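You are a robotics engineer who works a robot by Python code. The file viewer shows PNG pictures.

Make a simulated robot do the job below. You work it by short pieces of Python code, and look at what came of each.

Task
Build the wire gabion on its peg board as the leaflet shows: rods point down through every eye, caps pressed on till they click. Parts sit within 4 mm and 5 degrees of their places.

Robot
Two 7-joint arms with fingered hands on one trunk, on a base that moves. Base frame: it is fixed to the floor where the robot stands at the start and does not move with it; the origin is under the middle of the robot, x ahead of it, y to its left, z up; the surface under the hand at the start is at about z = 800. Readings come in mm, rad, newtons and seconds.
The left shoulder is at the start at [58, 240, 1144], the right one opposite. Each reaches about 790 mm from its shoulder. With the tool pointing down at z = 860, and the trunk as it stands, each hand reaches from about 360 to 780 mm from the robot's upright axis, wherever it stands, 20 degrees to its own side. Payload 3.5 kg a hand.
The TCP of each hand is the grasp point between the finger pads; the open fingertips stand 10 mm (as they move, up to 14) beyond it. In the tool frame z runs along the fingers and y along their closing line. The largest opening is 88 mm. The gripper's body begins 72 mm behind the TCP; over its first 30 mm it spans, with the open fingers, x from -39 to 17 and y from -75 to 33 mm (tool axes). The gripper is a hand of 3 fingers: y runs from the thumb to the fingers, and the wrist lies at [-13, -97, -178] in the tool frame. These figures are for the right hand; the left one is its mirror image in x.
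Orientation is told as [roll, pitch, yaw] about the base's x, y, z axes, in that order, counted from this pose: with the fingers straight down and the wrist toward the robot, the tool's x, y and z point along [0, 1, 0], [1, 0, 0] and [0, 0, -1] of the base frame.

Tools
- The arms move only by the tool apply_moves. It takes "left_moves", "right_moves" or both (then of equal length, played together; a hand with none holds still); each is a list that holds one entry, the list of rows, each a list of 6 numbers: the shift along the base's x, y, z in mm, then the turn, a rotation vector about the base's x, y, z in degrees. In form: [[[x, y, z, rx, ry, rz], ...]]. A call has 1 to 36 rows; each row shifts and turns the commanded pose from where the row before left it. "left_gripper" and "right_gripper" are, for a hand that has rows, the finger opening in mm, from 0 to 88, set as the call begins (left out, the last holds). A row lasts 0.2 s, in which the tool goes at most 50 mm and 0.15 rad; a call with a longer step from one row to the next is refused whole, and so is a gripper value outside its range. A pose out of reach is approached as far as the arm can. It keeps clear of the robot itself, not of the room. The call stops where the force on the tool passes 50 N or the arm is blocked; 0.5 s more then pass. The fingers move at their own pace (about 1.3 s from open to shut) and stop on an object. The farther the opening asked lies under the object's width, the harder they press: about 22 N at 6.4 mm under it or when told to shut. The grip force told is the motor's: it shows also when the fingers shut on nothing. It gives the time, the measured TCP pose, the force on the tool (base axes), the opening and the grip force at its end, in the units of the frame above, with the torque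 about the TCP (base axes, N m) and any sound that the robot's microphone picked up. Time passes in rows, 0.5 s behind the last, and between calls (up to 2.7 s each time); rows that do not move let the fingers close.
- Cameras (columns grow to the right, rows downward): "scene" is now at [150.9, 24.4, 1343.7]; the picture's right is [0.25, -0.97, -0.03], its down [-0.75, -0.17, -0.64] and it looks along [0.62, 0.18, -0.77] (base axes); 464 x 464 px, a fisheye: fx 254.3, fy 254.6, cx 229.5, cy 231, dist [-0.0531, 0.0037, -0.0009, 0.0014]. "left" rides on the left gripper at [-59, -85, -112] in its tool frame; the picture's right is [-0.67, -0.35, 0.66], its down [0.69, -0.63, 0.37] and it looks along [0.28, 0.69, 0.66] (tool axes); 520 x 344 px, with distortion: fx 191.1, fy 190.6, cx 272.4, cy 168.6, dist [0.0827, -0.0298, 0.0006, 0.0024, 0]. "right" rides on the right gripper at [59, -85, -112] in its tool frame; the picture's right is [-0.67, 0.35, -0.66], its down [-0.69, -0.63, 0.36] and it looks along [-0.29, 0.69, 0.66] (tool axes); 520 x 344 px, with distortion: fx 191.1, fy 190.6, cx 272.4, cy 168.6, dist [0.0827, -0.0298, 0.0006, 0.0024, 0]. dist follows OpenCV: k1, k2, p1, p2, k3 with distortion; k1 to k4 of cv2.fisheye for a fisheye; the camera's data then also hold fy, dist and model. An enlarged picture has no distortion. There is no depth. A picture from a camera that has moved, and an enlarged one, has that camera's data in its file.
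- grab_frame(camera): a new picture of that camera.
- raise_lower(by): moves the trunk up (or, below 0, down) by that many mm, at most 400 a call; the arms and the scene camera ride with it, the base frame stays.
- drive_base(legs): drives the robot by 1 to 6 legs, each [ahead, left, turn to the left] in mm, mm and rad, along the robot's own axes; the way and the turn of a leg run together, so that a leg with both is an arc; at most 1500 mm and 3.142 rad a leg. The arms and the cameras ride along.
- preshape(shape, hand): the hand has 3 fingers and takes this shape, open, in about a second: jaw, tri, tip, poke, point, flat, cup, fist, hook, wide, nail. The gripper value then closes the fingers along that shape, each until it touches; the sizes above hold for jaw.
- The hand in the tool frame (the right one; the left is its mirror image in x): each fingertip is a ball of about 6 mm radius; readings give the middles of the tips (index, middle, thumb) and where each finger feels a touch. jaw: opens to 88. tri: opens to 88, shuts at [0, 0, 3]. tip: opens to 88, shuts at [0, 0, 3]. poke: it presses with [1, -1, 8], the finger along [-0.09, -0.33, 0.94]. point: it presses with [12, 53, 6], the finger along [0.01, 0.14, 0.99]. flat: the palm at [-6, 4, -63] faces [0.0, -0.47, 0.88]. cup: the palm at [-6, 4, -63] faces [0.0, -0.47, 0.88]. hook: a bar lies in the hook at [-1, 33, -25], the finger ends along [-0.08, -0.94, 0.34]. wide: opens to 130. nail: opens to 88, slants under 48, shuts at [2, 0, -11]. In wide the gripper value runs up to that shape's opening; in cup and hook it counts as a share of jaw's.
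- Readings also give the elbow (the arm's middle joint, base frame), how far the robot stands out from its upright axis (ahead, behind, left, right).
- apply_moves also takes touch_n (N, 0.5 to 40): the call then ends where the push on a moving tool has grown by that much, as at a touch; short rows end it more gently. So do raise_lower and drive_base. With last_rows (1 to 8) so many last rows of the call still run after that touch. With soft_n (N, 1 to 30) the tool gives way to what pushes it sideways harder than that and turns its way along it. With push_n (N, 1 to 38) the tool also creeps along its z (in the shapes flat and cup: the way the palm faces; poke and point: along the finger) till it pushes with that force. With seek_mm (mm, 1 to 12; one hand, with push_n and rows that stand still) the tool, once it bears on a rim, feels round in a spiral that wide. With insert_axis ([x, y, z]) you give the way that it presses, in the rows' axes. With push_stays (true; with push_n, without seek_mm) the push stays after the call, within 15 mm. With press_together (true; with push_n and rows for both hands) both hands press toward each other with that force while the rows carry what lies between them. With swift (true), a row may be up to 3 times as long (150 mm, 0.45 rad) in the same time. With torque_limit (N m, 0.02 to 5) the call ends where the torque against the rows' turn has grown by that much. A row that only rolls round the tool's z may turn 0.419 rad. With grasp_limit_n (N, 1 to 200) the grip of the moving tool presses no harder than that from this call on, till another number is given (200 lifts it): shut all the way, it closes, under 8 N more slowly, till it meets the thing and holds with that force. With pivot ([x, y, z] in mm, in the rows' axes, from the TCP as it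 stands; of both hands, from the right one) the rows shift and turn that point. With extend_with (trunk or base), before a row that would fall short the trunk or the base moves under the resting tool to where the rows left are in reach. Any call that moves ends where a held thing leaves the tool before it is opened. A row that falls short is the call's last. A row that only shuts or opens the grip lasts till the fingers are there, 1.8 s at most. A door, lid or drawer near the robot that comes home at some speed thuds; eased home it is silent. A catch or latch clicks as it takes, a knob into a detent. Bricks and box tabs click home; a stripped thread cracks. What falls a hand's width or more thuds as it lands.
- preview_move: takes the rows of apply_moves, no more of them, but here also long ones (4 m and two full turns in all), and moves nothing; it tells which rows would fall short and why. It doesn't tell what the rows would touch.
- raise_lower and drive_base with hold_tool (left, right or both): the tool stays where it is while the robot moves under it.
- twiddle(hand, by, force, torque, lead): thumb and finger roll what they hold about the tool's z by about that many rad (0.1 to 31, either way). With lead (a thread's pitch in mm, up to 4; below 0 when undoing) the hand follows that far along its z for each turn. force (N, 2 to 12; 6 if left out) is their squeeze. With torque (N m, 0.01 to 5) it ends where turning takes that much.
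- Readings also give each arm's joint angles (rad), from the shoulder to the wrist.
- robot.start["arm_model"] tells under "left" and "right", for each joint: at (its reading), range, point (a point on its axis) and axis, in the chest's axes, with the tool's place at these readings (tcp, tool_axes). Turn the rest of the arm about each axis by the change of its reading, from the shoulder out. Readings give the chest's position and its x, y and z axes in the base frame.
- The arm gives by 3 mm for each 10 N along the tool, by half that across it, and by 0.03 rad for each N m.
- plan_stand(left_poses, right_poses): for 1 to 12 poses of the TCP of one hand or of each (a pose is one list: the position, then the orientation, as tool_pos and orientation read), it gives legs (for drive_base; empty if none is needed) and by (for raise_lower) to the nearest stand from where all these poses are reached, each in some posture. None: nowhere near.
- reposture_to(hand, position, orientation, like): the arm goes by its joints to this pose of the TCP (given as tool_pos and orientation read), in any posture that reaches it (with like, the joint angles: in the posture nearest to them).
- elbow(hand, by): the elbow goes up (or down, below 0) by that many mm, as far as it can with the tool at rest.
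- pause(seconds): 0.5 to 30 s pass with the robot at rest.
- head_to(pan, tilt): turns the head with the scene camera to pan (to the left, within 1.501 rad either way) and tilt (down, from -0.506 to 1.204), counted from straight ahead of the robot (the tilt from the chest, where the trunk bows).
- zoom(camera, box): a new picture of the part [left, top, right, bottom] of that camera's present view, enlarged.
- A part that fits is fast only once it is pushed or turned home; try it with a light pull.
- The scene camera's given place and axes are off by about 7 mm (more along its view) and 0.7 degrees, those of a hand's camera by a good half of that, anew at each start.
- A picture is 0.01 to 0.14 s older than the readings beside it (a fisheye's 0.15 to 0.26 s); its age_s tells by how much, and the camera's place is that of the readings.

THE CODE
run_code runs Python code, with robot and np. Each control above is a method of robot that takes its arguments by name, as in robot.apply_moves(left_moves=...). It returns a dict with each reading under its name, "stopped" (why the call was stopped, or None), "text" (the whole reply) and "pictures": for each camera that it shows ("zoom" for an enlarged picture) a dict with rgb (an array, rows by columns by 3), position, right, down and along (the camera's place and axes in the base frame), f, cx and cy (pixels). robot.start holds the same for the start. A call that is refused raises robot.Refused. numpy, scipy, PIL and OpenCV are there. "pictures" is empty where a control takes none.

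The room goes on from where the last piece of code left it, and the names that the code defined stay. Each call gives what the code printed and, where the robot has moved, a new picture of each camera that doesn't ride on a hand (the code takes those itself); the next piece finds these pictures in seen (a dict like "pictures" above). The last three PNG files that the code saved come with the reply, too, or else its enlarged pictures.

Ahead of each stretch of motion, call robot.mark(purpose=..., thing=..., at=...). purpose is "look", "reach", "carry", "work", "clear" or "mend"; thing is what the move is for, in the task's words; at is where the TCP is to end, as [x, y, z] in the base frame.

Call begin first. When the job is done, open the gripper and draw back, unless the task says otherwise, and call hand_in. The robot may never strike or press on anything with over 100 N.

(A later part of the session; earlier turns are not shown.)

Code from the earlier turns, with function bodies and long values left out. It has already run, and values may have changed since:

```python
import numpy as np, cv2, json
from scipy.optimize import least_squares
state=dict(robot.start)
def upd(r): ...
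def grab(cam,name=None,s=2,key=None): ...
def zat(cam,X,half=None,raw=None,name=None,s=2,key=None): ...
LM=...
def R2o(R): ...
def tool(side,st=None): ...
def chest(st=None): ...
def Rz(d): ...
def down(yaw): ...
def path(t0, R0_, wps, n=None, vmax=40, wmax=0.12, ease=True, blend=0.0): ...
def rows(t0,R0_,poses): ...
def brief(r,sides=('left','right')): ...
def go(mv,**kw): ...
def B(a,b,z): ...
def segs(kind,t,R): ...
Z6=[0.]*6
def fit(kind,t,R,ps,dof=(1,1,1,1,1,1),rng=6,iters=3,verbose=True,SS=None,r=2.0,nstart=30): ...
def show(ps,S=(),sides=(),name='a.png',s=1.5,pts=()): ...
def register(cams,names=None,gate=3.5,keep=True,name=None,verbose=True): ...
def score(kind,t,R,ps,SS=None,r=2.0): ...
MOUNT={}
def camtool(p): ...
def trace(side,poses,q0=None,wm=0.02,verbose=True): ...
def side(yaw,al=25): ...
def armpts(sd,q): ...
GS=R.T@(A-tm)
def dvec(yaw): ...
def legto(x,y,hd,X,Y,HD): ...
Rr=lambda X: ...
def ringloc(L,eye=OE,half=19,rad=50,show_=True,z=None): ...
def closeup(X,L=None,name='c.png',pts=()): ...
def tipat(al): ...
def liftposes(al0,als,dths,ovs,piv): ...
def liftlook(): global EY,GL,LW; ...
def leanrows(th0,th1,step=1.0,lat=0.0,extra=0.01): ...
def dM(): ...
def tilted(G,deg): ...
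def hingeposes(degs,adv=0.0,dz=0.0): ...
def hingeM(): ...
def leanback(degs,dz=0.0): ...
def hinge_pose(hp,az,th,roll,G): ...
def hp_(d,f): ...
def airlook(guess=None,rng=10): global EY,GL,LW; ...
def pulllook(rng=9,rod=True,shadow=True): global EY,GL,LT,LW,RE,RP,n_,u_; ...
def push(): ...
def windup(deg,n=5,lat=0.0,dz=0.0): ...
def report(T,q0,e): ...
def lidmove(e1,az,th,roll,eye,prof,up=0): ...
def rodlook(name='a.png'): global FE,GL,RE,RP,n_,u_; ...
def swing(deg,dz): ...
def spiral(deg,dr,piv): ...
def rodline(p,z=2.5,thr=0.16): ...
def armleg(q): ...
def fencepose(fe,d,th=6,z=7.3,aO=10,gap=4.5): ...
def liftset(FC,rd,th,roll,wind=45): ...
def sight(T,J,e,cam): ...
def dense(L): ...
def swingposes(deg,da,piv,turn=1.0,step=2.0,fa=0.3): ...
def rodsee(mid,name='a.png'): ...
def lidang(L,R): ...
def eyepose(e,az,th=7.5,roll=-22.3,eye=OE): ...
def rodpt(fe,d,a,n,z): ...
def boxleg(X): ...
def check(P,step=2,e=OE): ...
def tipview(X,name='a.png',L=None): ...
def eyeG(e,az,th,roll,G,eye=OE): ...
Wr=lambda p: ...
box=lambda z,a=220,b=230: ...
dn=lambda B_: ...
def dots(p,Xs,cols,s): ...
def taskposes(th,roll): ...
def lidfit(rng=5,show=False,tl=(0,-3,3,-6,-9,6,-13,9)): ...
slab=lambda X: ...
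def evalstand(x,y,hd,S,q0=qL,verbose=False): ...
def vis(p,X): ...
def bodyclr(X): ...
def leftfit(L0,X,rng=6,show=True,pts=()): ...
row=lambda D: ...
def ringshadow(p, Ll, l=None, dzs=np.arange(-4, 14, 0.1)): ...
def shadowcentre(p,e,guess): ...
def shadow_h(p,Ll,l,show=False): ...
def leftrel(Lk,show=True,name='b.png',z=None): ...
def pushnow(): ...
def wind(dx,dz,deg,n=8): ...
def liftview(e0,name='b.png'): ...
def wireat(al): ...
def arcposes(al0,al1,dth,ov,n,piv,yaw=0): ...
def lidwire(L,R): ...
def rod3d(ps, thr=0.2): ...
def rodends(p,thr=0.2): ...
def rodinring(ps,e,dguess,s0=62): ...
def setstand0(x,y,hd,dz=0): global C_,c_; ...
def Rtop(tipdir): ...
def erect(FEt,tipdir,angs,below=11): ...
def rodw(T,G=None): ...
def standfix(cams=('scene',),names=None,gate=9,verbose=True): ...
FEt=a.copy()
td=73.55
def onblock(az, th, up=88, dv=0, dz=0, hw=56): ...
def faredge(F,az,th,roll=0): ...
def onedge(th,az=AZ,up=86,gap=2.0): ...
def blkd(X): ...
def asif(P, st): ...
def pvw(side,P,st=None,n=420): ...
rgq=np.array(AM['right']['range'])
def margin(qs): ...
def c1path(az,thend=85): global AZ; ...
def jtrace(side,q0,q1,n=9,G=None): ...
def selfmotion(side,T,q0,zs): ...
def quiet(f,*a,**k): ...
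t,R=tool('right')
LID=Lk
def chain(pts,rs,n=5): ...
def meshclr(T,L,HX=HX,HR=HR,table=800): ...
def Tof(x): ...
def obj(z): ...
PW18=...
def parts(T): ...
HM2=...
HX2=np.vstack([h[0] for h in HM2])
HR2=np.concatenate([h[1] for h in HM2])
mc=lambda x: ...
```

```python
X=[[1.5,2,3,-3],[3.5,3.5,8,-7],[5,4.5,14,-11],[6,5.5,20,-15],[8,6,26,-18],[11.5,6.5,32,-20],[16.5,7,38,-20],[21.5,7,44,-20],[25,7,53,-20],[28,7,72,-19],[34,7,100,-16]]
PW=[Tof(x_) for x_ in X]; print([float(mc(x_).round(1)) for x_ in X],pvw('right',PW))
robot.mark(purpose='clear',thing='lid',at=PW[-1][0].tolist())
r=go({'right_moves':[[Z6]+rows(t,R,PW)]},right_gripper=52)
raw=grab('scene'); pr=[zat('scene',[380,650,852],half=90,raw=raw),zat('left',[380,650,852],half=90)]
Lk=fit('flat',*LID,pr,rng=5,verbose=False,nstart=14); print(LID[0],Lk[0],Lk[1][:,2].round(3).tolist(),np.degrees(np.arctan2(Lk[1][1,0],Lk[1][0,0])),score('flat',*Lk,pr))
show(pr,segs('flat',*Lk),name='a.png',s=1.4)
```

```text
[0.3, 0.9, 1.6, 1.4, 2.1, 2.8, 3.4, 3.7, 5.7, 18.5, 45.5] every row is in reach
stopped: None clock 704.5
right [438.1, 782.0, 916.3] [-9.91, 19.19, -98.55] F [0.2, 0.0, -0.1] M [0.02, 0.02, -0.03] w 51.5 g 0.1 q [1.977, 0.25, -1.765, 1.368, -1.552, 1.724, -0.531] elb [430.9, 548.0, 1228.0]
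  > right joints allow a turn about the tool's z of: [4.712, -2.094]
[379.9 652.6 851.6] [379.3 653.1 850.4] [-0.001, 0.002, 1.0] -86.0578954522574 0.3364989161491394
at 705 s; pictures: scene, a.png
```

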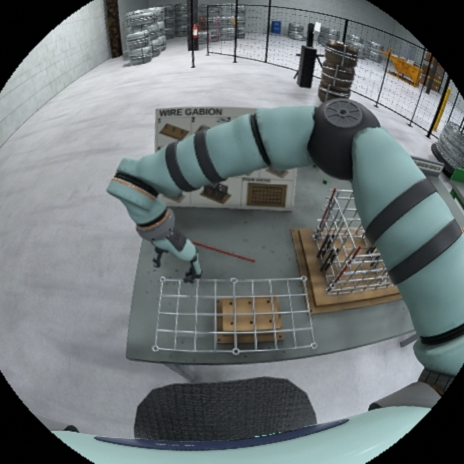

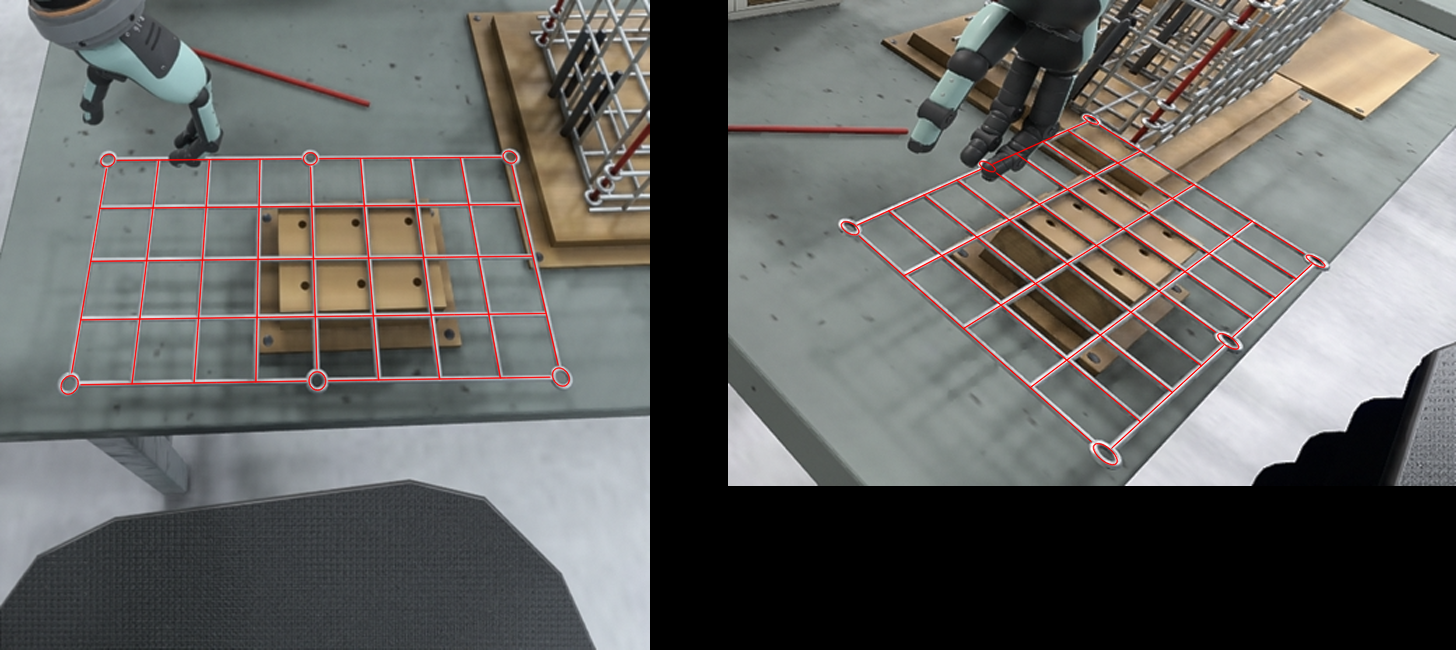

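```python
LID=Lk
hFM=LM['hFM']
def rodtask(yaw):
    E=erect(FEt,td,range(0,91,10)); top=E[-1]
    def at_(xy,ztip,yw,al): R_=side(yw,al); return np.array([xy[0],xy[1],ztip+199])-R_@GS,R_
    y0=td-180
    Cc=path(*top,[at_((570,740),900,y0+(yaw-y0)*0.2,2),at_((470,520),1020,y0+(yaw-y0)*0.6,2),at_(hFM,1010,yaw,2)],vmax=50,wmax=0.15)
    I=[at_(hFM,z,yaw,al) for z,al in[(970,2),(930,2),(890,2),(850,8),(812,17)]]
    return E,Cc,I
def evalside(side_,Ps,q0):
    qs=np.array(trace(side_,Ps,q0=q0,verbose=False)); er=max(np.linalg.norm(armpts(side_,q_)[1]-T[0]) for q_,T in zip(qs,Ps))
    return qs,'err %.1f min|q6| %.2f margins %s maxstep %.2f'%(er,np.abs(qs[:,5]).min(),margin(qs).min(0).round(2).tolist(),np.abs(np.diff(qs,axis=0)).max() if len(qs)>1 else 0)
qL=state['left_joint angles']
for st,yaws in[((78,330,5),(-130,-100)),((40,440,5),(-130,-100,-70)),((-60,440,5),(-130,-100,-70,-45,-25)),((-120,400,5),(-70,-45,-25))]:
    setstand0(*st)
    for yw in yaws:
        E,Cc,I=rodtask(yw); q1=trace('left',[(E[0][0]+[0,0,120],E[0][1])]*3,q0=[0.8,1.2,-1.0,1.4,-0.4,1.4,1.0],verbose=False)[-1]
        qE,sE=evalside('left',E,q1); qC,sC=evalside('left',Cc,qE[-1]); qI,sI=evalside('left',I,qC[-1])
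        print(st,yw,'\n  E',sE,qE[0].round(2).tolist(),qE[-1].round(2).tolist(),'\n  C',sC,'\n  I',sI,qI[0].round(2).tolist(),qI[-1].round(2).tolist())
c_,C_=chest()
```

```text
(78, 330, 5) -130 
  E err 7.7 min|q6| 1.35 margins [1.5, 1.11, 2.26, 0.16, 0.0, 0.6, 0.07] maxstep 0.50 [0.35, 0.71, -0.3, 1.86, -2.86, 1.35, 2.93] [1.0, 0.86, 0.03, 0.19, -1.87, 2.26, 2.1] 
  C err 7.4 min|q6| 2.11 margins [1.87, 0.0, 1.84, 0.16, 0.0, 0.02, 0.0] maxstep 0.40 
  I err 6.1 min|q6| 1.95 margins [1.71, 0.0, 2.36, 0.72, 0.05, 0.52, 0.0] maxstep 0.16 [0.94, -0.4, 0.21, 1.76, -2.81, 2.34, 3.0] [0.55, -0.21, -0.11, 1.78, -2.63, 1.95, 2.96]
(78, 330, 5) -100 
  E err 7.7 min|q6| 1.35 margins [1.5, 1.11, 2.26, 0.16, 0.0, 0.6, 0.07] maxstep 0.50 [0.35, 0.71, -0.3, 1.86, -2.86, 1.35, 2.93] [1.0, 0.86, 0.03, 0.19, -1.87, 2.26, 2.1] 
  C err 17.5 min|q6| 2.07 margins [1.83, 0.0, 1.73, 0.17, 0.0, 0.13, 0.0] maxstep 0.54 
  I err 16.4 min|q6| 1.57 margins [1.38, 0.0, 2.4, 0.46, 0.0, 0.75, 0.0] maxstep 0.39 [0.82, -0.4, 0.12, 1.97, -2.86, 2.11, 3.0] [0.23, -0.4, -0.17, 2.06, -2.86, 1.68, 3.0]
(40, 440, 5) -130 
  E err 0.2 min|q6| 0.34 margins [1.44, 1.09, 0.75, 0.43, 0.08, 0.82, 1.42] maxstep 0.66 [1.38, 0.93, -1.73, 1.78, 0.79, -0.82, 1.58] [0.97, 0.68, 0.02, 0.46, 2.77, -2.04, 0.57] 
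  C err 0.0 min|q6| 1.24 margins [1.82, 0.32, 2.23, 0.61, 0.2, 0.85, 1.47] maxstep 0.29 
  I err 0.0 min|q6| 1.13 margins [1.9, 0.34, 1.98, 1.01, 1.01, 1.67, 1.82] maxstep 0.12 [1.07, -0.06, -0.39, 1.51, 1.8, -1.19, 1.18] [0.92, 0.01, -0.59, 1.41, 1.76, -1.14, 0.81]
(40, 440, 5) -100 
  E err 0.2 min|q6| 0.34 margins [1.44, 1.09, 0.75, 0.43, 0.08, 0.82, 1.42] maxstep 0.66 [1.38, 0.93, -1.73, 1.78, 0.79, -0.82, 1.58] [0.97, 0.68, 0.02, 0.46, 2.77, -2.04, 0.57] 
  C err 0.0 min|q6| 1.12 margins [1.83, 0.33, 2.06, 0.35, 0.22, 0.9, 1.05] maxstep 0.33 
  I err 0.0 min|q6| 0.75 margins [1.94, 0.37, 1.74, 0.62, 2.04, 1.86, 1.1] maxstep 0.13 [0.94, -0.03, -0.59, 1.89, 0.83, -1.0, 1.91] [0.8, 0.12, -0.82, 1.8, 0.73, -0.83, 1.73]
(40, 440, 5) -70 
  E err 0.2 min|q6| 0.34 margins [1.44, 1.09, 0.75, 0.43, 0.08, 0.82, 1.42] maxstep 0.66 [1.38, 0.93, -1.73, 1.78, 0.79, -0.82, 1.58] [0.97, 0.68, 0.02, 0.46, 2.77, -2.04, 0.57] 
  C err 0.0 min|q6| 1.31 margins [1.74, 0.2, 1.85, 0.14, 0.24, 0.94, 0.43] maxstep 0.38 
  I err 0.0 min|q6| 1.17 margins [1.82, 0.25, 1.61, 0.54, 2.74, 1.44, 0.41] maxstep 0.13 [0.93, -0.15, -0.8, 1.97, 0.1, -1.42, 2.59] [0.67, -0.08, -0.96, 1.87, -0.02, -1.27, 2.44]
(-60, 440, 5) -130 
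  E err 15.2 min|q6| 0.03 margins [1.12, 0.85, 0.0, 0.16, 2.76, 1.24, 0.37] maxstep 0.36 [1.85, 0.45, -2.57, 1.27, 0.1, -0.13, 2.63] [1.29, 0.73, -1.67, 0.2, 0.04, 1.58, 2.34] 
  C err 12.6 min|q6| 0.91 margins [0.97, 0.7, 0.74, 0.16, 2.36, 0.95, 0.45] maxstep 0.44 
  I err 0.0 min|q6| 0.97 margins [1.04, 0.53, 0.62, 0.7, 2.35, 1.83, 0.53] maxstep 0.08 [1.93, 0.28, -1.84, 0.91, 0.51, 0.99, 2.47] [1.74, 0.13, -1.94, 0.73, 0.36, 0.97, 2.3]
(-60, 440, 5) -100 
  E err 15.2 min|q6| 0.03 margins [1.12, 0.85, 0.0, 0.16, 2.76, 1.24, 0.37] maxstep 0.36 [1.85, 0.45, -2.57, 1.27, 0.1, -0.13, 2.63] [1.29, 0.73, -1.67, 0.2, 0.04, 1.58, 2.34] 
  C err 11.8 min|q6| 0.03 margins [1.17, 0.8, 0.87, 0.16, 1.97, 1.1, 0.52] maxstep 0.49 
  I err 0.0 min|q6| 0.21 margins [1.53, 0.7, 1.36, 1.02, 2.1, 2.55, 0.76] maxstep 0.09 [1.44, 0.36, -1.03, 1.5, 0.77, -0.31, 2.24] [1.32, 0.32, -1.21, 1.39, 0.71, -0.27, 2.04]
(-60, 440, 5) -70 
  E err 15.2 min|q6| 0.03 margins [1.12, 0.85, 0.0, 0.16, 2.76, 1.24, 0.37] maxstep 0.36 [1.85, 0.45, -2.57, 1.27, 0.1, -0.13, 2.63] [1.29, 0.73, -1.67, 0.2, 0.04, 1.58, 2.34] 
  C err 11.0 min|q6| 0.16 margins [1.38, 0.36, 0.88, 0.16, 2.05, 1.12, 0.37] maxstep 0.58 
  I err 0.0 min|q6| 0.90 margins [1.85, 0.32, 1.75, 0.86, 2.71, 1.75, 0.44] maxstep 0.11 [1.11, -0.06, -0.69, 1.66, 0.15, -1.11, 2.56] [0.89, -0.05, -0.81, 1.55, 0.07, -1.01, 2.38]
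(-60, 440, 5) -45 
  E err 15.2 min|q6| 0.03 margins [1.12, 0.85, 0.0, 0.16, 2.76, 1.24, 0.37] maxstep 0.36 [1.85, 0.45, -2.57, 1.27, 0.1, -0.13, 2.63] [1.29, 0.73, -1.67, 0.2, 0.04, 1.58, 2.34] 
  C err 10.3 min|q6| 0.04 margins [1.46, 0.1, 0.89, 0.16, 2.08, 1.15, 0.13] maxstep 0.73 
  I err 0.0 min|q6| 1.37 margins [1.83, 0.11, 1.73, 1.0, 2.44, 1.32, 0.04] maxstep 0.12 [1.13, -0.28, -0.73, 1.51, -0.2, -1.55, 2.91] [0.86, -0.3, -0.83, 1.4, -0.3, -1.43, 2.81]
(-60, 440, 5) -25 
  E err 15.2 min|q6| 0.03 margins [1.12, 0.85, 0.0, 0.16, 2.76, 1.24, 0.37] maxstep 0.36 [1.85, 0.45, -2.57, 1.27, 0.1, -0.13, 2.63] [1.29, 0.73, -1.67, 0.2, 0.04, 1.58, 2.34] 
  C err 9.8 min|q6| 0.18 margins [1.51, 0.0, 0.9, 0.16, 2.09, 1.03, 0.0] maxstep 0.65 
  I err 4.9 min|q6| 1.57 margins [1.78, 0.0, 1.75, 1.16, 2.34, 1.12, 0.0] maxstep 0.13 [1.18, -0.4, -0.7, 1.35, -0.34, -1.75, 3.0] [0.92, -0.4, -0.82, 1.25, -0.35, -1.68, 3.0]
(-120, 400, 5) -70 
  E err 29.8 min|q6| 0.22 margins [1.29, 0.85, 0.1, 0.16, 2.59, 1.56, 0.33] maxstep 0.30 [1.67, 0.44, -2.46, 0.83, -0.25, 0.22, 2.67] [1.3, 0.74, -1.52, 0.2, 0.03, 1.22, 2.52] 
  C err 25.2 min|q6| 0.14 margins [1.33, 0.53, 0.98, 0.16, 2.13, 1.33, 0.4] maxstep 0.65 
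  I err 0.0 min|q6| 0.73 margins [1.79, 0.42, 1.82, 0.98, 2.62, 1.94, 0.5] maxstep 0.10 [1.18, 0.08, -0.66, 1.54, 0.25, -0.92, 2.5] [0.97, 0.05, -0.74, 1.43, 0.18, -0.85, 2.28]
(-120, 400, 5) -45 
  E err 29.8 min|q6| 0.22 margins [1.29, 0.85, 0.1, 0.16, 2.59, 1.56, 0.33] maxstep 0.30 [1.67, 0.44, -2.46, 0.83, -0.25, 0.22, 2.67] [1.3, 0.74, -1.52, 0.2, 0.03, 1.22, 2.52] 
  C err 24.5 min|q6| 0.03 margins [1.46, 0.21, 0.99, 0.16, 2.21, 1.39, 0.23] maxstep 0.55 
  I err 0.0 min|q6| 1.17 margins [1.82, 0.17, 1.88, 1.07, 2.44, 1.51, 0.15] maxstep 0.12 [1.15, -0.2, -0.61, 1.45, -0.2, -1.35, 2.8] [0.91, -0.23, -0.69, 1.33, -0.29, -1.25, 2.69]
(-120, 400, 5) -25 
  E err 29.8 min|q6| 0.22 margins [1.29, 0.85, 0.1, 0.16, 2.59, 1.56, 0.33] maxstep 0.30 [1.67, 0.44, -2.46, 0.83, -0.25, 0.22, 2.67] [1.3, 0.74, -1.52, 0.2, 0.03, 1.22, 2.52] 
  C err 24.0 min|q6| 0.02 margins [1.51, 0.0, 1.0, 0.16, 2.26, 1.19, 0.0] maxstep 0.74 
  I err 2.3 min|q6| 1.42 margins [1.75, 0.0, 1.93, 1.05, 2.23, 1.27, 0.0] maxstep 0.13 [1.22, -0.4, -0.52, 1.2, -0.47, -1.59, 3.0] [1.0, -0.4, -0.63, 1.09, -0.45, -1.55, 3.0]
at 705 s; pictures: none, as the robot has not moved
```

```python
def rodtask(yaw,amax=60):
    E=erect(FEt,td,range(0,amax+1,10)); top=E[-1]
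    def at_(xy,ztip,yw,al): R_=side(yw,al); return np.array([xy[0],xy[1],ztip+199])-R_@GS,R_
    y0=td-180
    Cc=path(*top,[at_((555,650),850,y0+(yaw-y0)*0.1,4),at_((480,530),1015,y0+(yaw-y0)*0.5,2),at_(hFM,1010,yaw,2)],vmax=50,wmax=0.15)
    I=[at_(hFM,z,yaw,al) for z,al in[(970,2),(930,2),(890,2),(850,8),(812,17)]]
    return E,Cc,I
tL,RL=tool('left'); x_,y_,h_=state['robot x, y, heading']
for st,yaws in[((50.1,642.2,9.2),(-130,)),((78,330,5),(-130,-145)),((65,400,5),(-130,-145)),((60,460,5),(-130,-145,-100)),((20,440,5),(-130,-145,-80))]:
    setstand0(*st); Q=Rz(st[2]-np.degrees(h_)); t0=np.array([st[0],st[1],0])+Q@(tL-[x_,y_,0])
    for yw in yaws:
        E,Cc,I=rodtask(yw); Ap=path(t0,Q@RL,[(E[0][0]+[-20,60,150],E[0][1]),E[0]],vmax=50,wmax=0.15)
        qA_,sA=evalside('left',Ap,qL); qE,sE=evalside('left',E,qA_[-1]); qC,sC=evalside('left',Cc,qE[-1]); qI,sI=evalside('left',I,qC[-1])
        if yw==-130: print(st,'\n  A',sA,'\n  E',sE,qE[0].round(2).tolist(),qE[-1].round(2).tolist())
        print('  ',yw,'C',sC,'\n       I',sI,qI[0].round(2).tolist(),qI[-1].round(2).tolist())
c_,C_=chest()
```

```text
(50.1, 642.2, 9.2) 
  A err 0.7 min|q6| 0.14 margins [0.59, 0.55, 0.0, 0.26, 1.7, 1.45, 0.0] maxstep 1.22 
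  E err 0.1 min|q6| 0.16 margins [1.2, 0.62, 0.55, 0.86, 1.85, 1.97, 1.04] maxstep 0.32 [1.73, 0.21, -1.97, 1.45, 1.01, -0.89, 1.96] [1.76, 0.8, -2.01, 1.57, 0.81, 0.43, 1.85]
   -130 C err 1.4 min|q6| 0.35 margins [0.76, 0.0, 0.59, 0.3, 1.69, 2.06, 0.23] maxstep 0.39 
       I err 10.2 min|q6| 0.42 margins [0.91, 0.0, 0.84, 0.35, 2.29, 2.12, 0.3] maxstep 0.21 [2.06, -0.4, -1.73, 0.39, 0.57, 0.74, 2.7] [1.75, -0.4, -1.59, 0.54, 0.09, 0.42, 2.69]
(78, 330, 5) 
  A err 3.1 min|q6| 0.07 margins [0.74, 0.58, 0.0, 0.51, 1.49, 1.43, 0.0] maxstep 1.12 
  E err 0.1 min|q6| 0.08 margins [1.21, 1.18, 0.29, 0.63, 2.55, 1.57, 1.03] maxstep 0.31 [1.64, 1.13, -2.23, 1.88, 0.3, -0.49, 1.97] [1.5, 1.34, -2.02, 1.2, -0.03, 1.29, 1.92]
   -130 C err 0.0 min|q6| 0.54 margins [1.06, 0.94, 0.6, 0.47, 2.17, 1.45, 0.5] maxstep 0.16 
       I err 0.0 min|q6| 0.44 margins [1.16, 1.15, 0.79, 0.6, 2.17, 2.3, 0.77] maxstep 0.09 [1.81, 0.88, -1.64, 1.92, 0.69, 0.54, 2.24] [1.63, 0.75, -1.77, 1.81, 0.56, 0.44, 2.01]
   -145 C err 0.0 min|q6| 0.97 margins [0.99, 1.02, 0.59, 0.62, 2.49, 1.42, 0.52] maxstep 0.16 
       I err 0.0 min|q6| 0.86 margins [1.07, 1.03, 0.69, 0.84, 2.49, 1.88, 0.66] maxstep 0.09 [1.9, 0.76, -1.76, 1.68, 0.37, 0.97, 2.34] [1.73, 0.62, -1.88, 1.57, 0.22, 0.86, 2.12]
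(65, 400, 5) 
  A err 4.0 min|q6| 0.15 margins [0.7, 0.57, 0.0, 0.43, 1.63, 1.46, 0.0] maxstep 1.33 
  E err 0.0 min|q6| 0.12 margins [1.16, 1.28, 0.3, 0.62, 2.29, 1.81, 1.05] maxstep 0.31 [1.62, 0.98, -2.11, 1.88, 0.52, -0.66, 1.93] [1.62, 1.28, -2.1, 1.38, 0.15, 1.05, 1.95]
   -130 C err 0.0 min|q6| 0.49 margins [1.01, 1.09, 0.52, 0.5, 2.03, 1.68, 0.56] maxstep 0.15 
       I err 0.0 min|q6| 0.41 margins [1.11, 0.93, 0.8, 0.77, 2.04, 2.34, 0.82] maxstep 0.09 [1.86, 0.66, -1.64, 1.74, 0.83, 0.49, 2.18] [1.69, 0.53, -1.77, 1.64, 0.7, 0.41, 1.97]
   -145 C err 0.0 min|q6| 0.90 margins [0.94, 0.97, 0.52, 0.62, 2.38, 1.65, 0.56] maxstep 0.17 
       I err 0.0 min|q6| 0.86 margins [1.01, 0.8, 0.67, 1.03, 2.39, 1.88, 0.67] maxstep 0.08 [1.95, 0.54, -1.78, 1.48, 0.48, 0.96, 2.33] [1.78, 0.4, -1.9, 1.37, 0.34, 0.86, 2.12]
(60, 460, 5) 
  A err 4.5 min|q6| 0.04 margins [0.64, 0.57, 0.0, 0.42, 1.87, 1.47, 0.0] maxstep 1.46 
  E err 0.0 min|q6| 0.01 margins [1.18, 1.2, 0.38, 0.63, 2.26, 2.01, 0.93] maxstep 0.29 [1.69, 0.8, -2.14, 1.85, 0.59, -0.75, 2.07] [1.66, 1.23, -2.09, 1.51, 0.28, 0.85, 1.97]
   -130 C err 0.0 min|q6| 0.44 margins [0.97, 0.9, 0.53, 0.49, 1.95, 1.88, 0.65] maxstep 0.16 
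       I err 0.0 min|q6| 0.41 margins [1.07, 0.74, 0.79, 0.94, 1.95, 2.35, 0.84] maxstep 0.09 [1.9, 0.47, -1.64, 1.57, 0.91, 0.48, 2.16] [1.74, 0.34, -1.78, 1.46, 0.79, 0.41, 1.97]
   -145 C err 0.0 min|q6| 0.81 margins [0.9, 0.77, 0.53, 0.6, 2.3, 1.84, 0.58] maxstep 0.17 
       I err 0.0 min|q6| 0.89 margins [0.97, 0.61, 0.65, 1.13, 2.32, 1.87, 0.66] maxstep 0.08 [2.0, 0.34, -1.8, 1.29, 0.54, 0.97, 2.34] [1.82, 0.2, -1.92, 1.16, 0.4, 0.89, 2.16]
   -100 C err 0.1 min|q6| 0.23 margins [0.61, 0.87, 0.53, 0.28, 0.35, 1.94, 0.94] maxstep 0.63 
       I err 0.0 min|q6| 0.95 margins [0.7, 0.63, 0.49, 0.59, 0.42, 1.8, 2.18] maxstep 0.11 [2.27, 0.42, -1.93, 1.93, 2.44, 0.95, 0.82] [2.07, 0.22, -2.08, 1.82, 2.43, 0.96, 0.59]
(20, 440, 5) 
  A err 3.0 min|q6| 0.07 margins [0.7, 0.58, 0.0, 0.54, 1.85, 1.47, 0.0] maxstep 1.19 
  E err 0.0 min|q6| 0.08 margins [1.14, 1.18, 0.3, 0.8, 2.2, 1.84, 1.01] maxstep 0.29 [1.7, 0.78, -2.17, 1.69, 0.62, -0.57, 1.94] [1.64, 1.11, -2.11, 1.25, 0.23, 1.03, 2.0]
   -130 C err 0.0 min|q6| 0.63 margins [0.94, 0.9, 0.51, 0.68, 2.09, 1.72, 0.6] maxstep 0.15 
       I err 0.0 min|q6| 0.59 margins [1.03, 0.74, 0.71, 1.08, 2.09, 2.18, 0.74] maxstep 0.08 [1.94, 0.47, -1.74, 1.43, 0.77, 0.66, 2.27] [1.77, 0.34, -1.86, 1.32, 0.65, 0.59, 2.08]
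   -145 C err 0.0 min|q6| 0.98 margins [0.93, 0.75, 0.51, 0.8, 2.42, 1.69, 0.54] maxstep 0.18 
       I err 0.0 min|q6| 1.07 margins [1.0, 0.58, 0.63, 0.93, 2.44, 1.7, 0.61] maxstep 0.08 [1.97, 0.32, -1.83, 1.1, 0.43, 1.14, 2.39] [1.78, 0.18, -1.93, 0.97, 0.26, 1.07, 2.2]
   -80 C err 0.1 min|q6| 0.32 margins [0.54, 0.81, 0.51, 0.29, 0.0, 1.71, 0.92] maxstep 0.63 
       I err 0.0 min|q6| 1.25 margins [0.64, 0.61, 0.56, 0.57, 0.1, 1.48, 2.46] maxstep 0.12 [2.33, 0.36, -1.95, 1.94, 2.76, 1.25, 0.54] [2.02, 0.21, -2.0, 1.83, 2.72, 1.25, 0.26]
at 705 s; pictures: none, as the robot has not moved
```

```python
ST=(78,330,5.0)
E=erect(FEt,td,range(0,61,10)); Hov=(E[0][0]+[0,0,130],E[0][1]); print(E[0][0],np.degrees(R2o(E[0][1])))
VR=(np.array([400,70,1075.]),down(45))
HL,HR_=asif([Hov,VR],ST); print(HL[0],HR_[0])
tR,RR=tool('right'); tL,RL=tool('left')
PR=path(tR,RR,[(tR+[0,-40,90],Rz(12)@RR),(np.array([420,600,1080.]),down(-35)),HR_],vmax=45,wmax=0.135,blend=1.0); print(len(PR))
qs,s_=evalside('right',PR,state['right_joint angles']); print(s_,qs[-1].round(2).tolist()); print(pvw('right',PR))
PL=path(tL,RL,[HL],n=len(PR)); qs,s_=evalside('left',PL,qL); print(s_,qs[::3].round(2).tolist()); print(pvw('left',PL),np.degrees(R2o(RL)))
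```

```text
[546.7 618.3 793. ] [  0.    0.  -16.5]
[496.4 963.8 923. ] [ 389.9  406.3 1075. ]
22
err 20.2 min|q6| 1.06 margins [0.0, 0.49, 0.01, 0.0, 0.78, 1.01, 0.0] maxstep 0.41 [2.6, 2.05, -2.15, 2.51, -1.82, 1.44, -3.0]
right hand would fall short: row 13, 14, 15, 16, 17, 18, 19, 20, 21, 22 (row 13: joint 4 at its end (1 is at the shoulder); short by 7.0 mm and 0.052 rad; another posture of the arm reaches the last pose; with extend_with the robot looks for a place from which the rows are in reach)
err 3.8 min|q6| 0.08 margins [0.7, 0.58, 0.0, 0.51, 1.61, 1.37, 0.0] maxstep 0.73 [[0.88, 1.98, -1.24, 1.47, -0.38, 1.49, 2.0], [0.89, 1.98, -1.19, 1.62, -0.41, 1.23, 2.11], [0.91, 1.96, -1.14, 1.76, -0.51, 0.99, 2.26], [0.94, 1.91, -1.11, 1.87, -0.72, 0.79, 2.51], [1.04, 1.82, -1.15, 1.97, -1.1, 0.66, 2.87], [2.27, 1.59, -2.57, 2.01, -1.03, 0.29, 3.0], [2.21, 1.39, -2.57, 1.97, -0.93, 0.16, 3.0], [2.18, 1.23, -2.57, 1.92, -0.86, 0.08, 3.0]]
left hand would fall short: row 19, 20, 21, 22 (row 19: joint 2 at its end (1 is at the shoulder); short by 5.0 mm and 0.017 rad; another posture of the arm reaches the last pose; with extend_with the robot looks for a place from which the rows are in reach) [-55.2  -0.1  -6.3]
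at 705 s; pictures: scene
```

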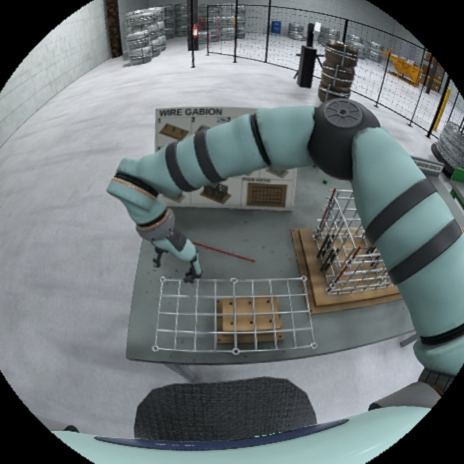

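```python
def postures(side_,T,n=30,seed=0):
    rs=np.random.RandomState(seed); out=[]
    for i in range(n):
        q0=rgq[:,0]+(rgq[:,1]-rgq[:,0])*(0.15+0.7*rs.rand(7)); q=trace(side_,[T]*3,q0=q0,verbose=False)[-1]; J,tt,RR_=armpts(side_,q)
        if np.linalg.norm(tt-T[0])<0.5 and np.abs(RR_-T[1]).max()<0.01 and all(np.abs(q-o).max()>0.5 for o in out): out.append(q)
    return out
def jpath(side_,q0,q1,n=7):
    for s in np.linspace(0,1,n):
        J,tt,RR_=armpts(side_,(1-s)*np.array(q0)+s*np.array(q1)); print('   %.2f'%s,tt.round(0),np.degrees(R2o(RR_)).round(0),'elb',J[3].round(0),'wr',J[5].round(0))
VR=(np.array([540,30,1090.]),down(72))
HL,HR_=asif([Hov,VR],ST); print(HL[0],HR_[0])
for q_ in postures('right',HR_): print('R',q_.round(2).tolist(),armpts('right',q_)[0][3].round(0))
for q_ in postures('left',HL): print('L',q_.round(2).tolist(),armpts('left',q_)[0][3].round(0))
```

```text
[496.4 963.8 923. ] [ 532.5  376.6 1090. ]
R [0.95, 1.71, -0.56, 1.79, -1.33, 1.5, 1.93] [ 271.  148. 1215.]
R [1.49, 1.79, -1.22, 1.82, -1.18, 1.37, 1.88] [ 264.  154. 1250.]
R [0.71, 1.18, 0.13, 1.78, 2.57, -2.2, 0.24] [ 324.  182. 1084.]
R [-0.22, 2.5, 0.0, 1.71, -2.76, -1.13, -1.22] [ 255.  249. 1371.]
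R [2.29, 0.18, 2.12, 1.81, -0.77, -2.39, -1.62] [ 397.  533. 1320.]
R [-0.26, 2.32, 0.21, 1.7, -0.53, 1.15, 1.53] [ 252.  210. 1338.]
R [2.27, 0.17, 2.09, 1.81, 0.54, 2.45, -0.33] [ 400.  536. 1314.]
R [2.52, 0.39, 2.4, 1.8, 0.64, 1.88, 0.1] [ 363.  487. 1388.]
R [0.74, 1.55, -0.22, 1.78, 2.6, -1.68, -0.17] [ 285.  149. 1171.]
R [-0.88, 2.09, 1.06, 1.67, 2.86, -1.3, -0.63] [ 256.  170. 1276.]
L [0.9, 1.33, -0.84, 2.07, 1.35, -1.16, 0.98] [ 177. 1172. 1118.]
L [0.59, 0.09, 0.31, 2.05, 2.5, 2.45, 1.85] [219. 931. 891.]
L [0.55, 0.86, -0.22, 2.05, 1.39, -1.74, 0.86] [ 173. 1117.  979.]
L [1.33, 1.44, -1.4, 2.08, -2.33, 0.88, -2.53] [ 191. 1168. 1189.]
L [0.78, -0.27, 0.66, 2.06, 0.93, -2.54, 0.22] [257. 828. 920.]
L [2.1, -0.33, 2.39, 2.06, -0.38, -1.6, -1.39] [ 343.  735. 1202.]
L [-1.03, 2.52, 0.79, 1.93, 1.2, -0.4, 1.21] [ 210. 1105. 1283.]
L [2.14, -0.29, 2.44, 2.06, 1.81, 1.55, 0.79] [ 344.  741. 1216.]
L [0.56, 0.87, -0.23, 2.05, -2.8, 1.72, 2.95] [ 173. 1120.  983.]
at 705 s; pictures: none, as the robot has not moved
```

```python
setstand0(*ST); tm,Rm=MOUNT['right']
tg=[B(-80,0,z) for z in(20,150,330)]
def campose(side_,q): J,tt,RR_=armpts(side_,q); tm,Rm=MOUNT[side_]; return tt+RR_@tm,RR_@Rm,tt,RR_,J
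def f(q):
    c,Rc,tt,RR_,J=campose('right',q); o=[]
    for X in tg:
        d_=(X-c)@Rc; u_=d_[0]/d_[2]*191; v_=d_[1]/d_[2]*191
        o+=[max(abs(u_)-200,0)/20,max(abs(v_)-130,0)/20]
        dv_=RR_.T@(X-c); dv_/=np.linalg.norm(dv_)
        for hp in([0,0,-5],[0,30,-40],[0,-25,-40],[0,10,-80]):
            h_=np.array(hp)-tm; o.append(max(0.33-np.arccos(dv_@h_/np.linalg.norm(h_)),0)*8)
    o+=list((c-[400,-10,1160])/120)+[max(1075-tt[2],0)/10]
    o+=list((q-[1.2,1.5,-1.2,1.8,-2.0,1.0,-2.2])*np.array([.3,.3,.3,.6,.6,.5,1]))+list(np.maximum(0.4-margin([q])[0],0)*6)
    return np.array(o)
s=least_squares(f,[1.2,1.5,-1.2,1.8,-2.0,1.0,-2.2]); q_=s.x; c,Rc,tt,RR_,J=campose('right',q_); print(s.cost,q_.round(2).tolist(),'cam',c,'tcp',tt,np.degrees(R2o(RR_)),'elb',J[3],[(((X-c)@Rc)[:2]/((X-c)@Rc)[2]*191).round() for X in tg])
VR=(tt,RR_); c_,C_=chest()
HL,HR_=asif([Hov,VR],ST); print(HR_[0],np.degrees(R2o(HR_[1])))
for via in([470,620,1075],[520,600,1090]):
    PR=path(tR,RR,[(tR+[10,-35,85],Rz(10)@RR),(np.array(via,float),down(-45)),HR_],vmax=45,wmax=0.135,blend=1.0); print(len(PR))
    qs,s_=evalside('right',PR,state['right_joint angles']); print(s_,qs[-1].round(2).tolist()); print(pvw('right',PR))
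```

```text
0.38254257522145274 [0.02, 0.92, 0.44, 2.14, -1.63, 1.18, -2.42] cam [ 453.   -18.3 1162. ] tcp [ 515.7   86.2 1076.2] [81.6 13.7  0.5] elb [ 180.5 -151.3  975.3] [array([ -2., 130.]), array([-57., 113.]), array([-200.,   68.])]
[ 504.2  430.8 1076.2] [81.6 13.7  4.6]
21
err 3.3 min|q6| 0.31 margins [0.54, 0.4, 0.0, 0.01, 0.66, 0.98, 0.0] maxstep 0.74 [2.42, 2.17, -2.57, 2.18, -0.45, 0.47, -3.0]
right hand would fall short: row 20, 21 (row 20: joint 3, 7 at its end (1 is at the shoulder); short by 4.0 mm and 0.035 rad; another posture of the arm reaches the last pose; with extend_with the robot looks for a place from which the rows are in reach)
21
err 3.3 min|q6| 0.32 margins [0.54, 0.4, 0.0, 0.1, 0.71, 0.97, 0.0] maxstep 0.72 [2.42, 2.17, -2.57, 2.18, -0.45, 0.47, -3.0]
right hand would fall short: row 20, 21 (row 20: joint 3, 7 at its end (1 is at the shoulder); short by 4.0 mm and 0.035 rad; another posture of the arm reaches the last pose; with extend_with the robot looks for a place from which the rows are in reach)
at 705 s; pictures: scene
```

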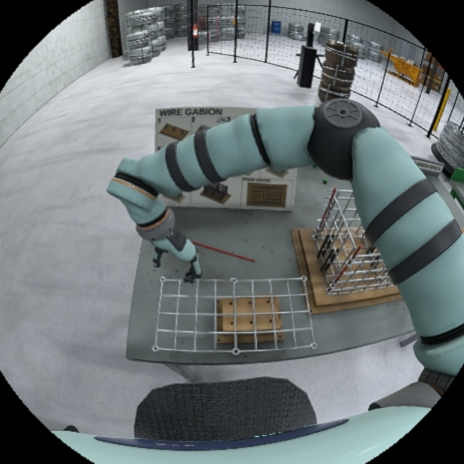

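```python
qVR=q_.copy()
T1=(tR+[25,-50,130],Rz(15)@RR); q1=trace('right',path(tR,RR,[T1]),verbose=False)[-1]; print(q1.round(2).tolist())
jpath('right',q1,qVR,9)
qH=trace('left',[HL]*2,q0=[1.6,1.3,-2.0,2.0,0.4,-0.5,1.95],verbose=True)[-1]
jpath('left',qL,qH,6)
```

```text
[2.21, 0.48, -1.76, 1.47, -1.56, 1.95, -0.99]
   0.00 [ 463.  732. 1046.] [-10.  19. -84.] elb [ 412.  497. 1318.] wr [ 477.  767. 1246.]
   0.12 [ 415.  761. 1024.] [-24.  39. -75.] elb [ 445.  465. 1251.] wr [ 480.  748. 1216.]
   0.25 [ 390.  775. 1036.] [-27.  62. -67.] elb [ 458.  427. 1180.] wr [ 494.  711. 1199.]
   0.38 [ 396.  767. 1061.] [ 14.  81. -23.] elb [ 451.  383. 1112.] wr [ 514.  654. 1182.]
   0.50 [ 425.  733. 1082.] [98. 71. 56.] elb [ 424.  336. 1052.] wr [ 532.  579. 1160.]
   0.62 [ 463.  675. 1090.] [104.  53.  52.] elb [ 379.  288. 1004.] wr [ 535.  491. 1135.]
   0.75 [ 492.  599. 1086.] [100.  39.  38.] elb [319. 244. 974.] wr [ 517.  400. 1113.]
   0.88 [ 505.  515. 1078.] [93. 27. 20.] elb [251. 204. 963.] wr [ 477.  316. 1102.]
   1.00 [ 499.  433. 1074.] [81. 14.  5.] elb [182. 172. 974.] wr [ 423.  249. 1110.]
[496. 964. 923.] [  0.   0. -12.] [2.0, 1.35, -2.24, 2.07, 1.02, -0.53, 1.35] err 0.004 [ 221. 1132. 1276.]
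[496. 964. 923.] [  0.   0. -12.] [1.94, 1.37, -2.16, 2.07, 1.07, -0.56, 1.29] err 0.000 [ 218. 1138. 1268.]
   0.00 [ 345. 1162. 1065.] [-55.  -0.  -6.] elb [  42. 1173. 1255.] wr [ 265. 1325. 1157.]
   0.20 [ 424. 1120. 1036.] [-50. -15.  -4.] elb [  70. 1182. 1232.] wr [ 315. 1273. 1112.]
   0.40 [ 492. 1069. 1014.] [-44. -22.  -1.] elb [ 106. 1183. 1221.] wr [ 361. 1205. 1089.]
   0.60 [ 531. 1017.  986.] [-34. -21.  -1.] elb [ 147. 1177. 1223.] wr [ 393. 1131. 1082.]
   0.80 [533. 976. 952.] [-19. -14.  -6.] elb [ 186. 1161. 1239.] wr [ 408. 1058. 1088.]
   1.00 [496. 964. 923.] [  0.  -0. -12.] elb [ 218. 1138. 1268.] wr [ 404.  997. 1101.]
at 705 s; pictures: none, as the robot has not moved
```

```python
robot.mark(purpose='clear',thing='lid',at=HR_[0].tolist())
r=go({'right_moves':[rows(tR,RR,path(tR,RR,[T1],vmax=45,wmax=0.12))]},right_gripper=26)
r=upd(robot.reposture_to(hand='right',position=HR_[0].tolist(),orientation=R2o(HR_[1]).tolist(),like=qVR.tolist())); brief(r,['right'])
robot.mark(purpose='reach',thing='last rod',at=HL[0].tolist())
r=upd(robot.reposture_to(hand='left',position=HL[0].tolist(),orientation=R2o(HL[1]).tolist(),like=qH.tolist())); brief(r,['left'])
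print(state['robot x, y, heading'],state['left_shape'],state['left_fingertips'])
```

```text
stopped: None clock 706.7
right [465.0, 732.2, 1046.3] [-9.85, 19.54, -83.65] F [0.1, -0.1, -0.4] M [0.0, -0.03, -0.01] w 24.9 g 0.0 q [2.225, 0.494, -1.772, 1.494, -1.532, 1.925, -0.974] elb [407.5, 492.3, 1322.8]
  > right joints allow a turn about the tool's z of: [4.538, -2.443]
stopped: None clock 710.2
right [505.8, 429.5, 1076.7] [81.76, 13.92, 4.64] F [0.9, 0.2, 0.0] M [-0.03, 0.01, 0.04] w 24.9 g 0.1 q [-0.119, 1.208, 0.361, 2.107, -1.236, 0.845, -2.498] elb [169.5, 132.1, 1048.5]
stopped: None clock 713.2
left [495.7, 964.0, 922.4] [-0.11, -0.06, -12.2] F [0.5, 0.1, -0.7] M [0.04, 0.03, -0.01] w 13.9 g 0.0 q [1.888, 1.398, -2.096, 2.084, 1.091, -0.592, 1.267] elb [212.9, 1145.9, 1259.9]
[49.9, 642.2, 0.16] nail [[-1.6, 13.0, -10.2], [7.4, -3.5, -40.0], [-1.7, -13.7, -10.5]]
at 713 s; pictures: scene
```

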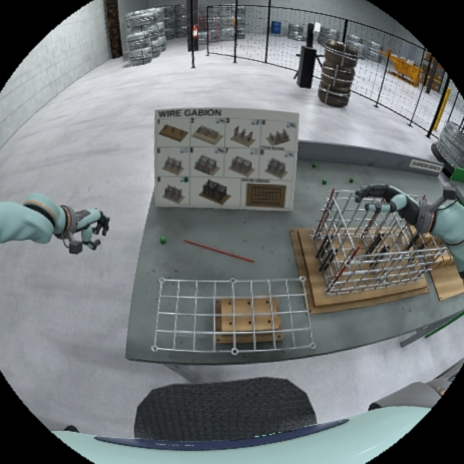

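```python
leg=legto(*state['robot x, y, heading'],ST[0],ST[1],np.radians(ST[2])); print(leg)
robot.mark(purpose='reach',thing='last rod',at=Hov[0].tolist())
r=upd(robot.drive_base(legs=[leg])); brief(r); state['stand']=9; c_,C_=chest(); print(state['robot x, y, heading'],c_)
ob=standfix(('scene','left','right'))
```

```text
[-10.616863010612839, -313.3513374012981, -0.07273353740028353]
stopped: None clock 715.8
left [546.4, 616.8, 923.4] [0.06, 0.0, -16.39] F [-0.2, 0.5, -0.6] M [0.04, -0.01, 0.01] w 13.9 g 0.1 q [1.89, 1.395, -2.096, 2.084, 1.094, -0.597, 1.269] elb [276.5, 819.1, 1259.4]
right [515.4, 84.5, 1076.6] [81.76, 13.81, 0.57] F [0.1, -0.2, -0.5] M [0.0, -0.02, -0.02] w 24.9 g 0.0 q [-0.12, 1.204, 0.354, 2.105, -1.234, 0.845, -2.503] elb [161.9, -188.1, 1048.6]
[75.0, 334.5, 0.081] [  87.6  331.7 1154.6]
{'sFL': [0.5, 1.4], 'sFR': [0.1, -0.8], 'sBL': [-0.7, 1.3], 'sBR': [-0.3, 0.0], 'rFL': [0.5, -0.5], 'rFR': [0.1, 0.1], 'bFL': [-1.7, 1.6], 'bFR': [0.6, 0.7], 'bBR': [0.6, -0.3]}
at 716 s; pictures: scene, 6506_zoom.png, 6507_zoom.png, 6508_zoom.png
```

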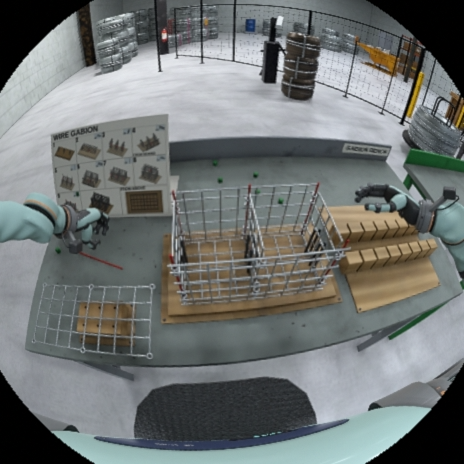

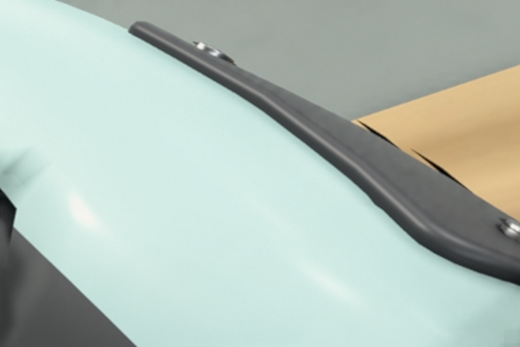

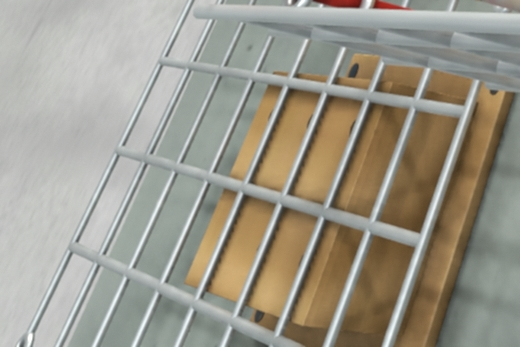

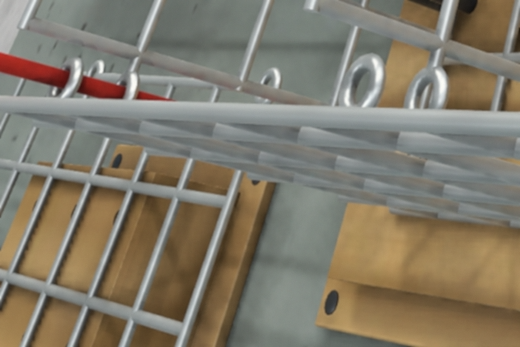

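```python
register(['scene','left'],verbose=True)
mid=FEt+60*dvec(td)
pl=zat('left',mid,half=70); ps_=zat('scene',mid,half=30)
for p_ in(pl,ps_):
    a_,b_,u_=rodline(p_,802.5); print(a_,b_,np.degrees(np.arctan2(u_[1],u_[0])))
show([pl,ps_],[np.array([FEt,FEt+199*dvec(td)])],sides=['left'],s=1.4)
print(camtool(pl)[0],tool('left')[0])
```

```text
scene fix [-1.1 -0.8  0.1] [-0.8  1.2 -0.2] {'sFL': 0.6, 'sFR': 0.4, 'sBL': 0.6, 'sBR': 0.4, 'rFL': 0.2, 'rFR': 0.1, 'bFL': 0.1, 'bFR': 1.1, 'bBR': 0.2}
left fix [-0.9 -0.5 -0.6] [ 0.1 -0.6  0.3] {'sBL': 0.1}
[543.8 605.1 802.5] [594.6 775.8 802.5] 73.4473541921096
[542.6 603.5 802.5] [590.7 766.3 802.5] 73.51808173460302
[547.5 617.2 922.9] [546.4 616.8 923.4]
at 716 s; pictures: a.png
```

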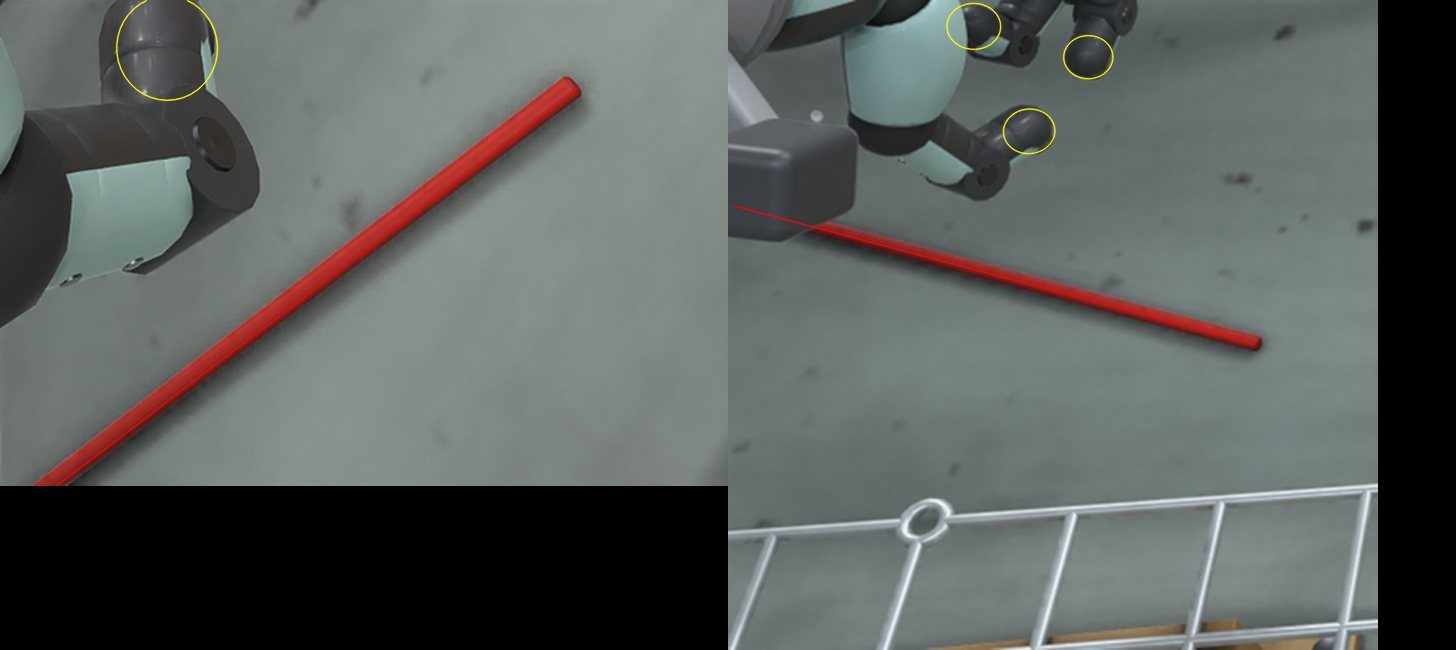

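```python
FEt=np.array([543.3,604.8,802.5]); td=73.5
R_=Rtop(td); tm_=np.array([-1.65,-0.35,-10.3]); pinchp=FEt+12*dvec(td)
Tp=(np.array([pinchp[0],pinchp[1],818.])-R_@tm_-[0.8,0.3,0],R_)
t,R=tool('left'); Pp=path(t,R,[Tp],vmax=35)
E=erect(FEt,td,range(0,61,6)); print(pvw('left',Pp+E))
robot.mark(purpose='reach',thing='last rod',at=Tp[0].tolist())
r=go({'left_moves':[rows(t,R,Pp)+[Z6]]},left_gripper=17)
def pincheck():
    register(['scene','left'],verbose=False)
    pl=zat('left',pinchp+8*dvec(td),half=48); ps_=zat('scene',pinchp,half=14); tc,Rc=camtool(pl); t,R=tool('left'); tt=np.array(state['left_fingertips']); m=(tt[0]+tt[2])/2
    for p_ in(pl,ps_):
        a_,b_,u_=rodline(p_,802.5); print(p_['cam'],'end',a_,'az %.1f'%np.degrees(np.arctan2(u_[1],u_[0])),'rel cam-tool',(Rc.T@(a_+12*u_-tc)-m).round(1),'rel reading',(R.T@(a_+12*u_-t)-m).round(1))
    print(tt.tolist(),tc-t); show([pl,ps_],[],sides=['left'],s=1.4)
pincheck()
```

```text
every row is in reach
stopped: None clock 717.1
left [548.2, 618.7, 808.0] [-0.06, 0.0, -16.39] F [0.3, 0.1, -1.3] M [0.02, 0.0, -0.01] w 17.4 g 0.0 q [1.457, 1.244, -1.908, 1.925, 0.656, -0.576, 1.52] elb [303.2, 817.5, 1176.0]
  > left joints allow a turn about the tool's z of: [5.585, -1.396]
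left end [542.8 605.5 802.5] az 72.3 rel cam-tool [-1.  -0.2 14.9] rel reading [-0.2 -0.9 16.6]
scene end [542.7 603.7 802.5] az 73.0 rel cam-tool [-2.7  0.2 14.9] rel reading [-1.9 -0.6 16.6]
[[-2.3, 14.2, -10.8], [7.4, -3.5, -40.0], [-1.8, -14.8, -11.4]] [-0.5  1.  -1.7]
at 717 s; pictures: scene, a.png
```

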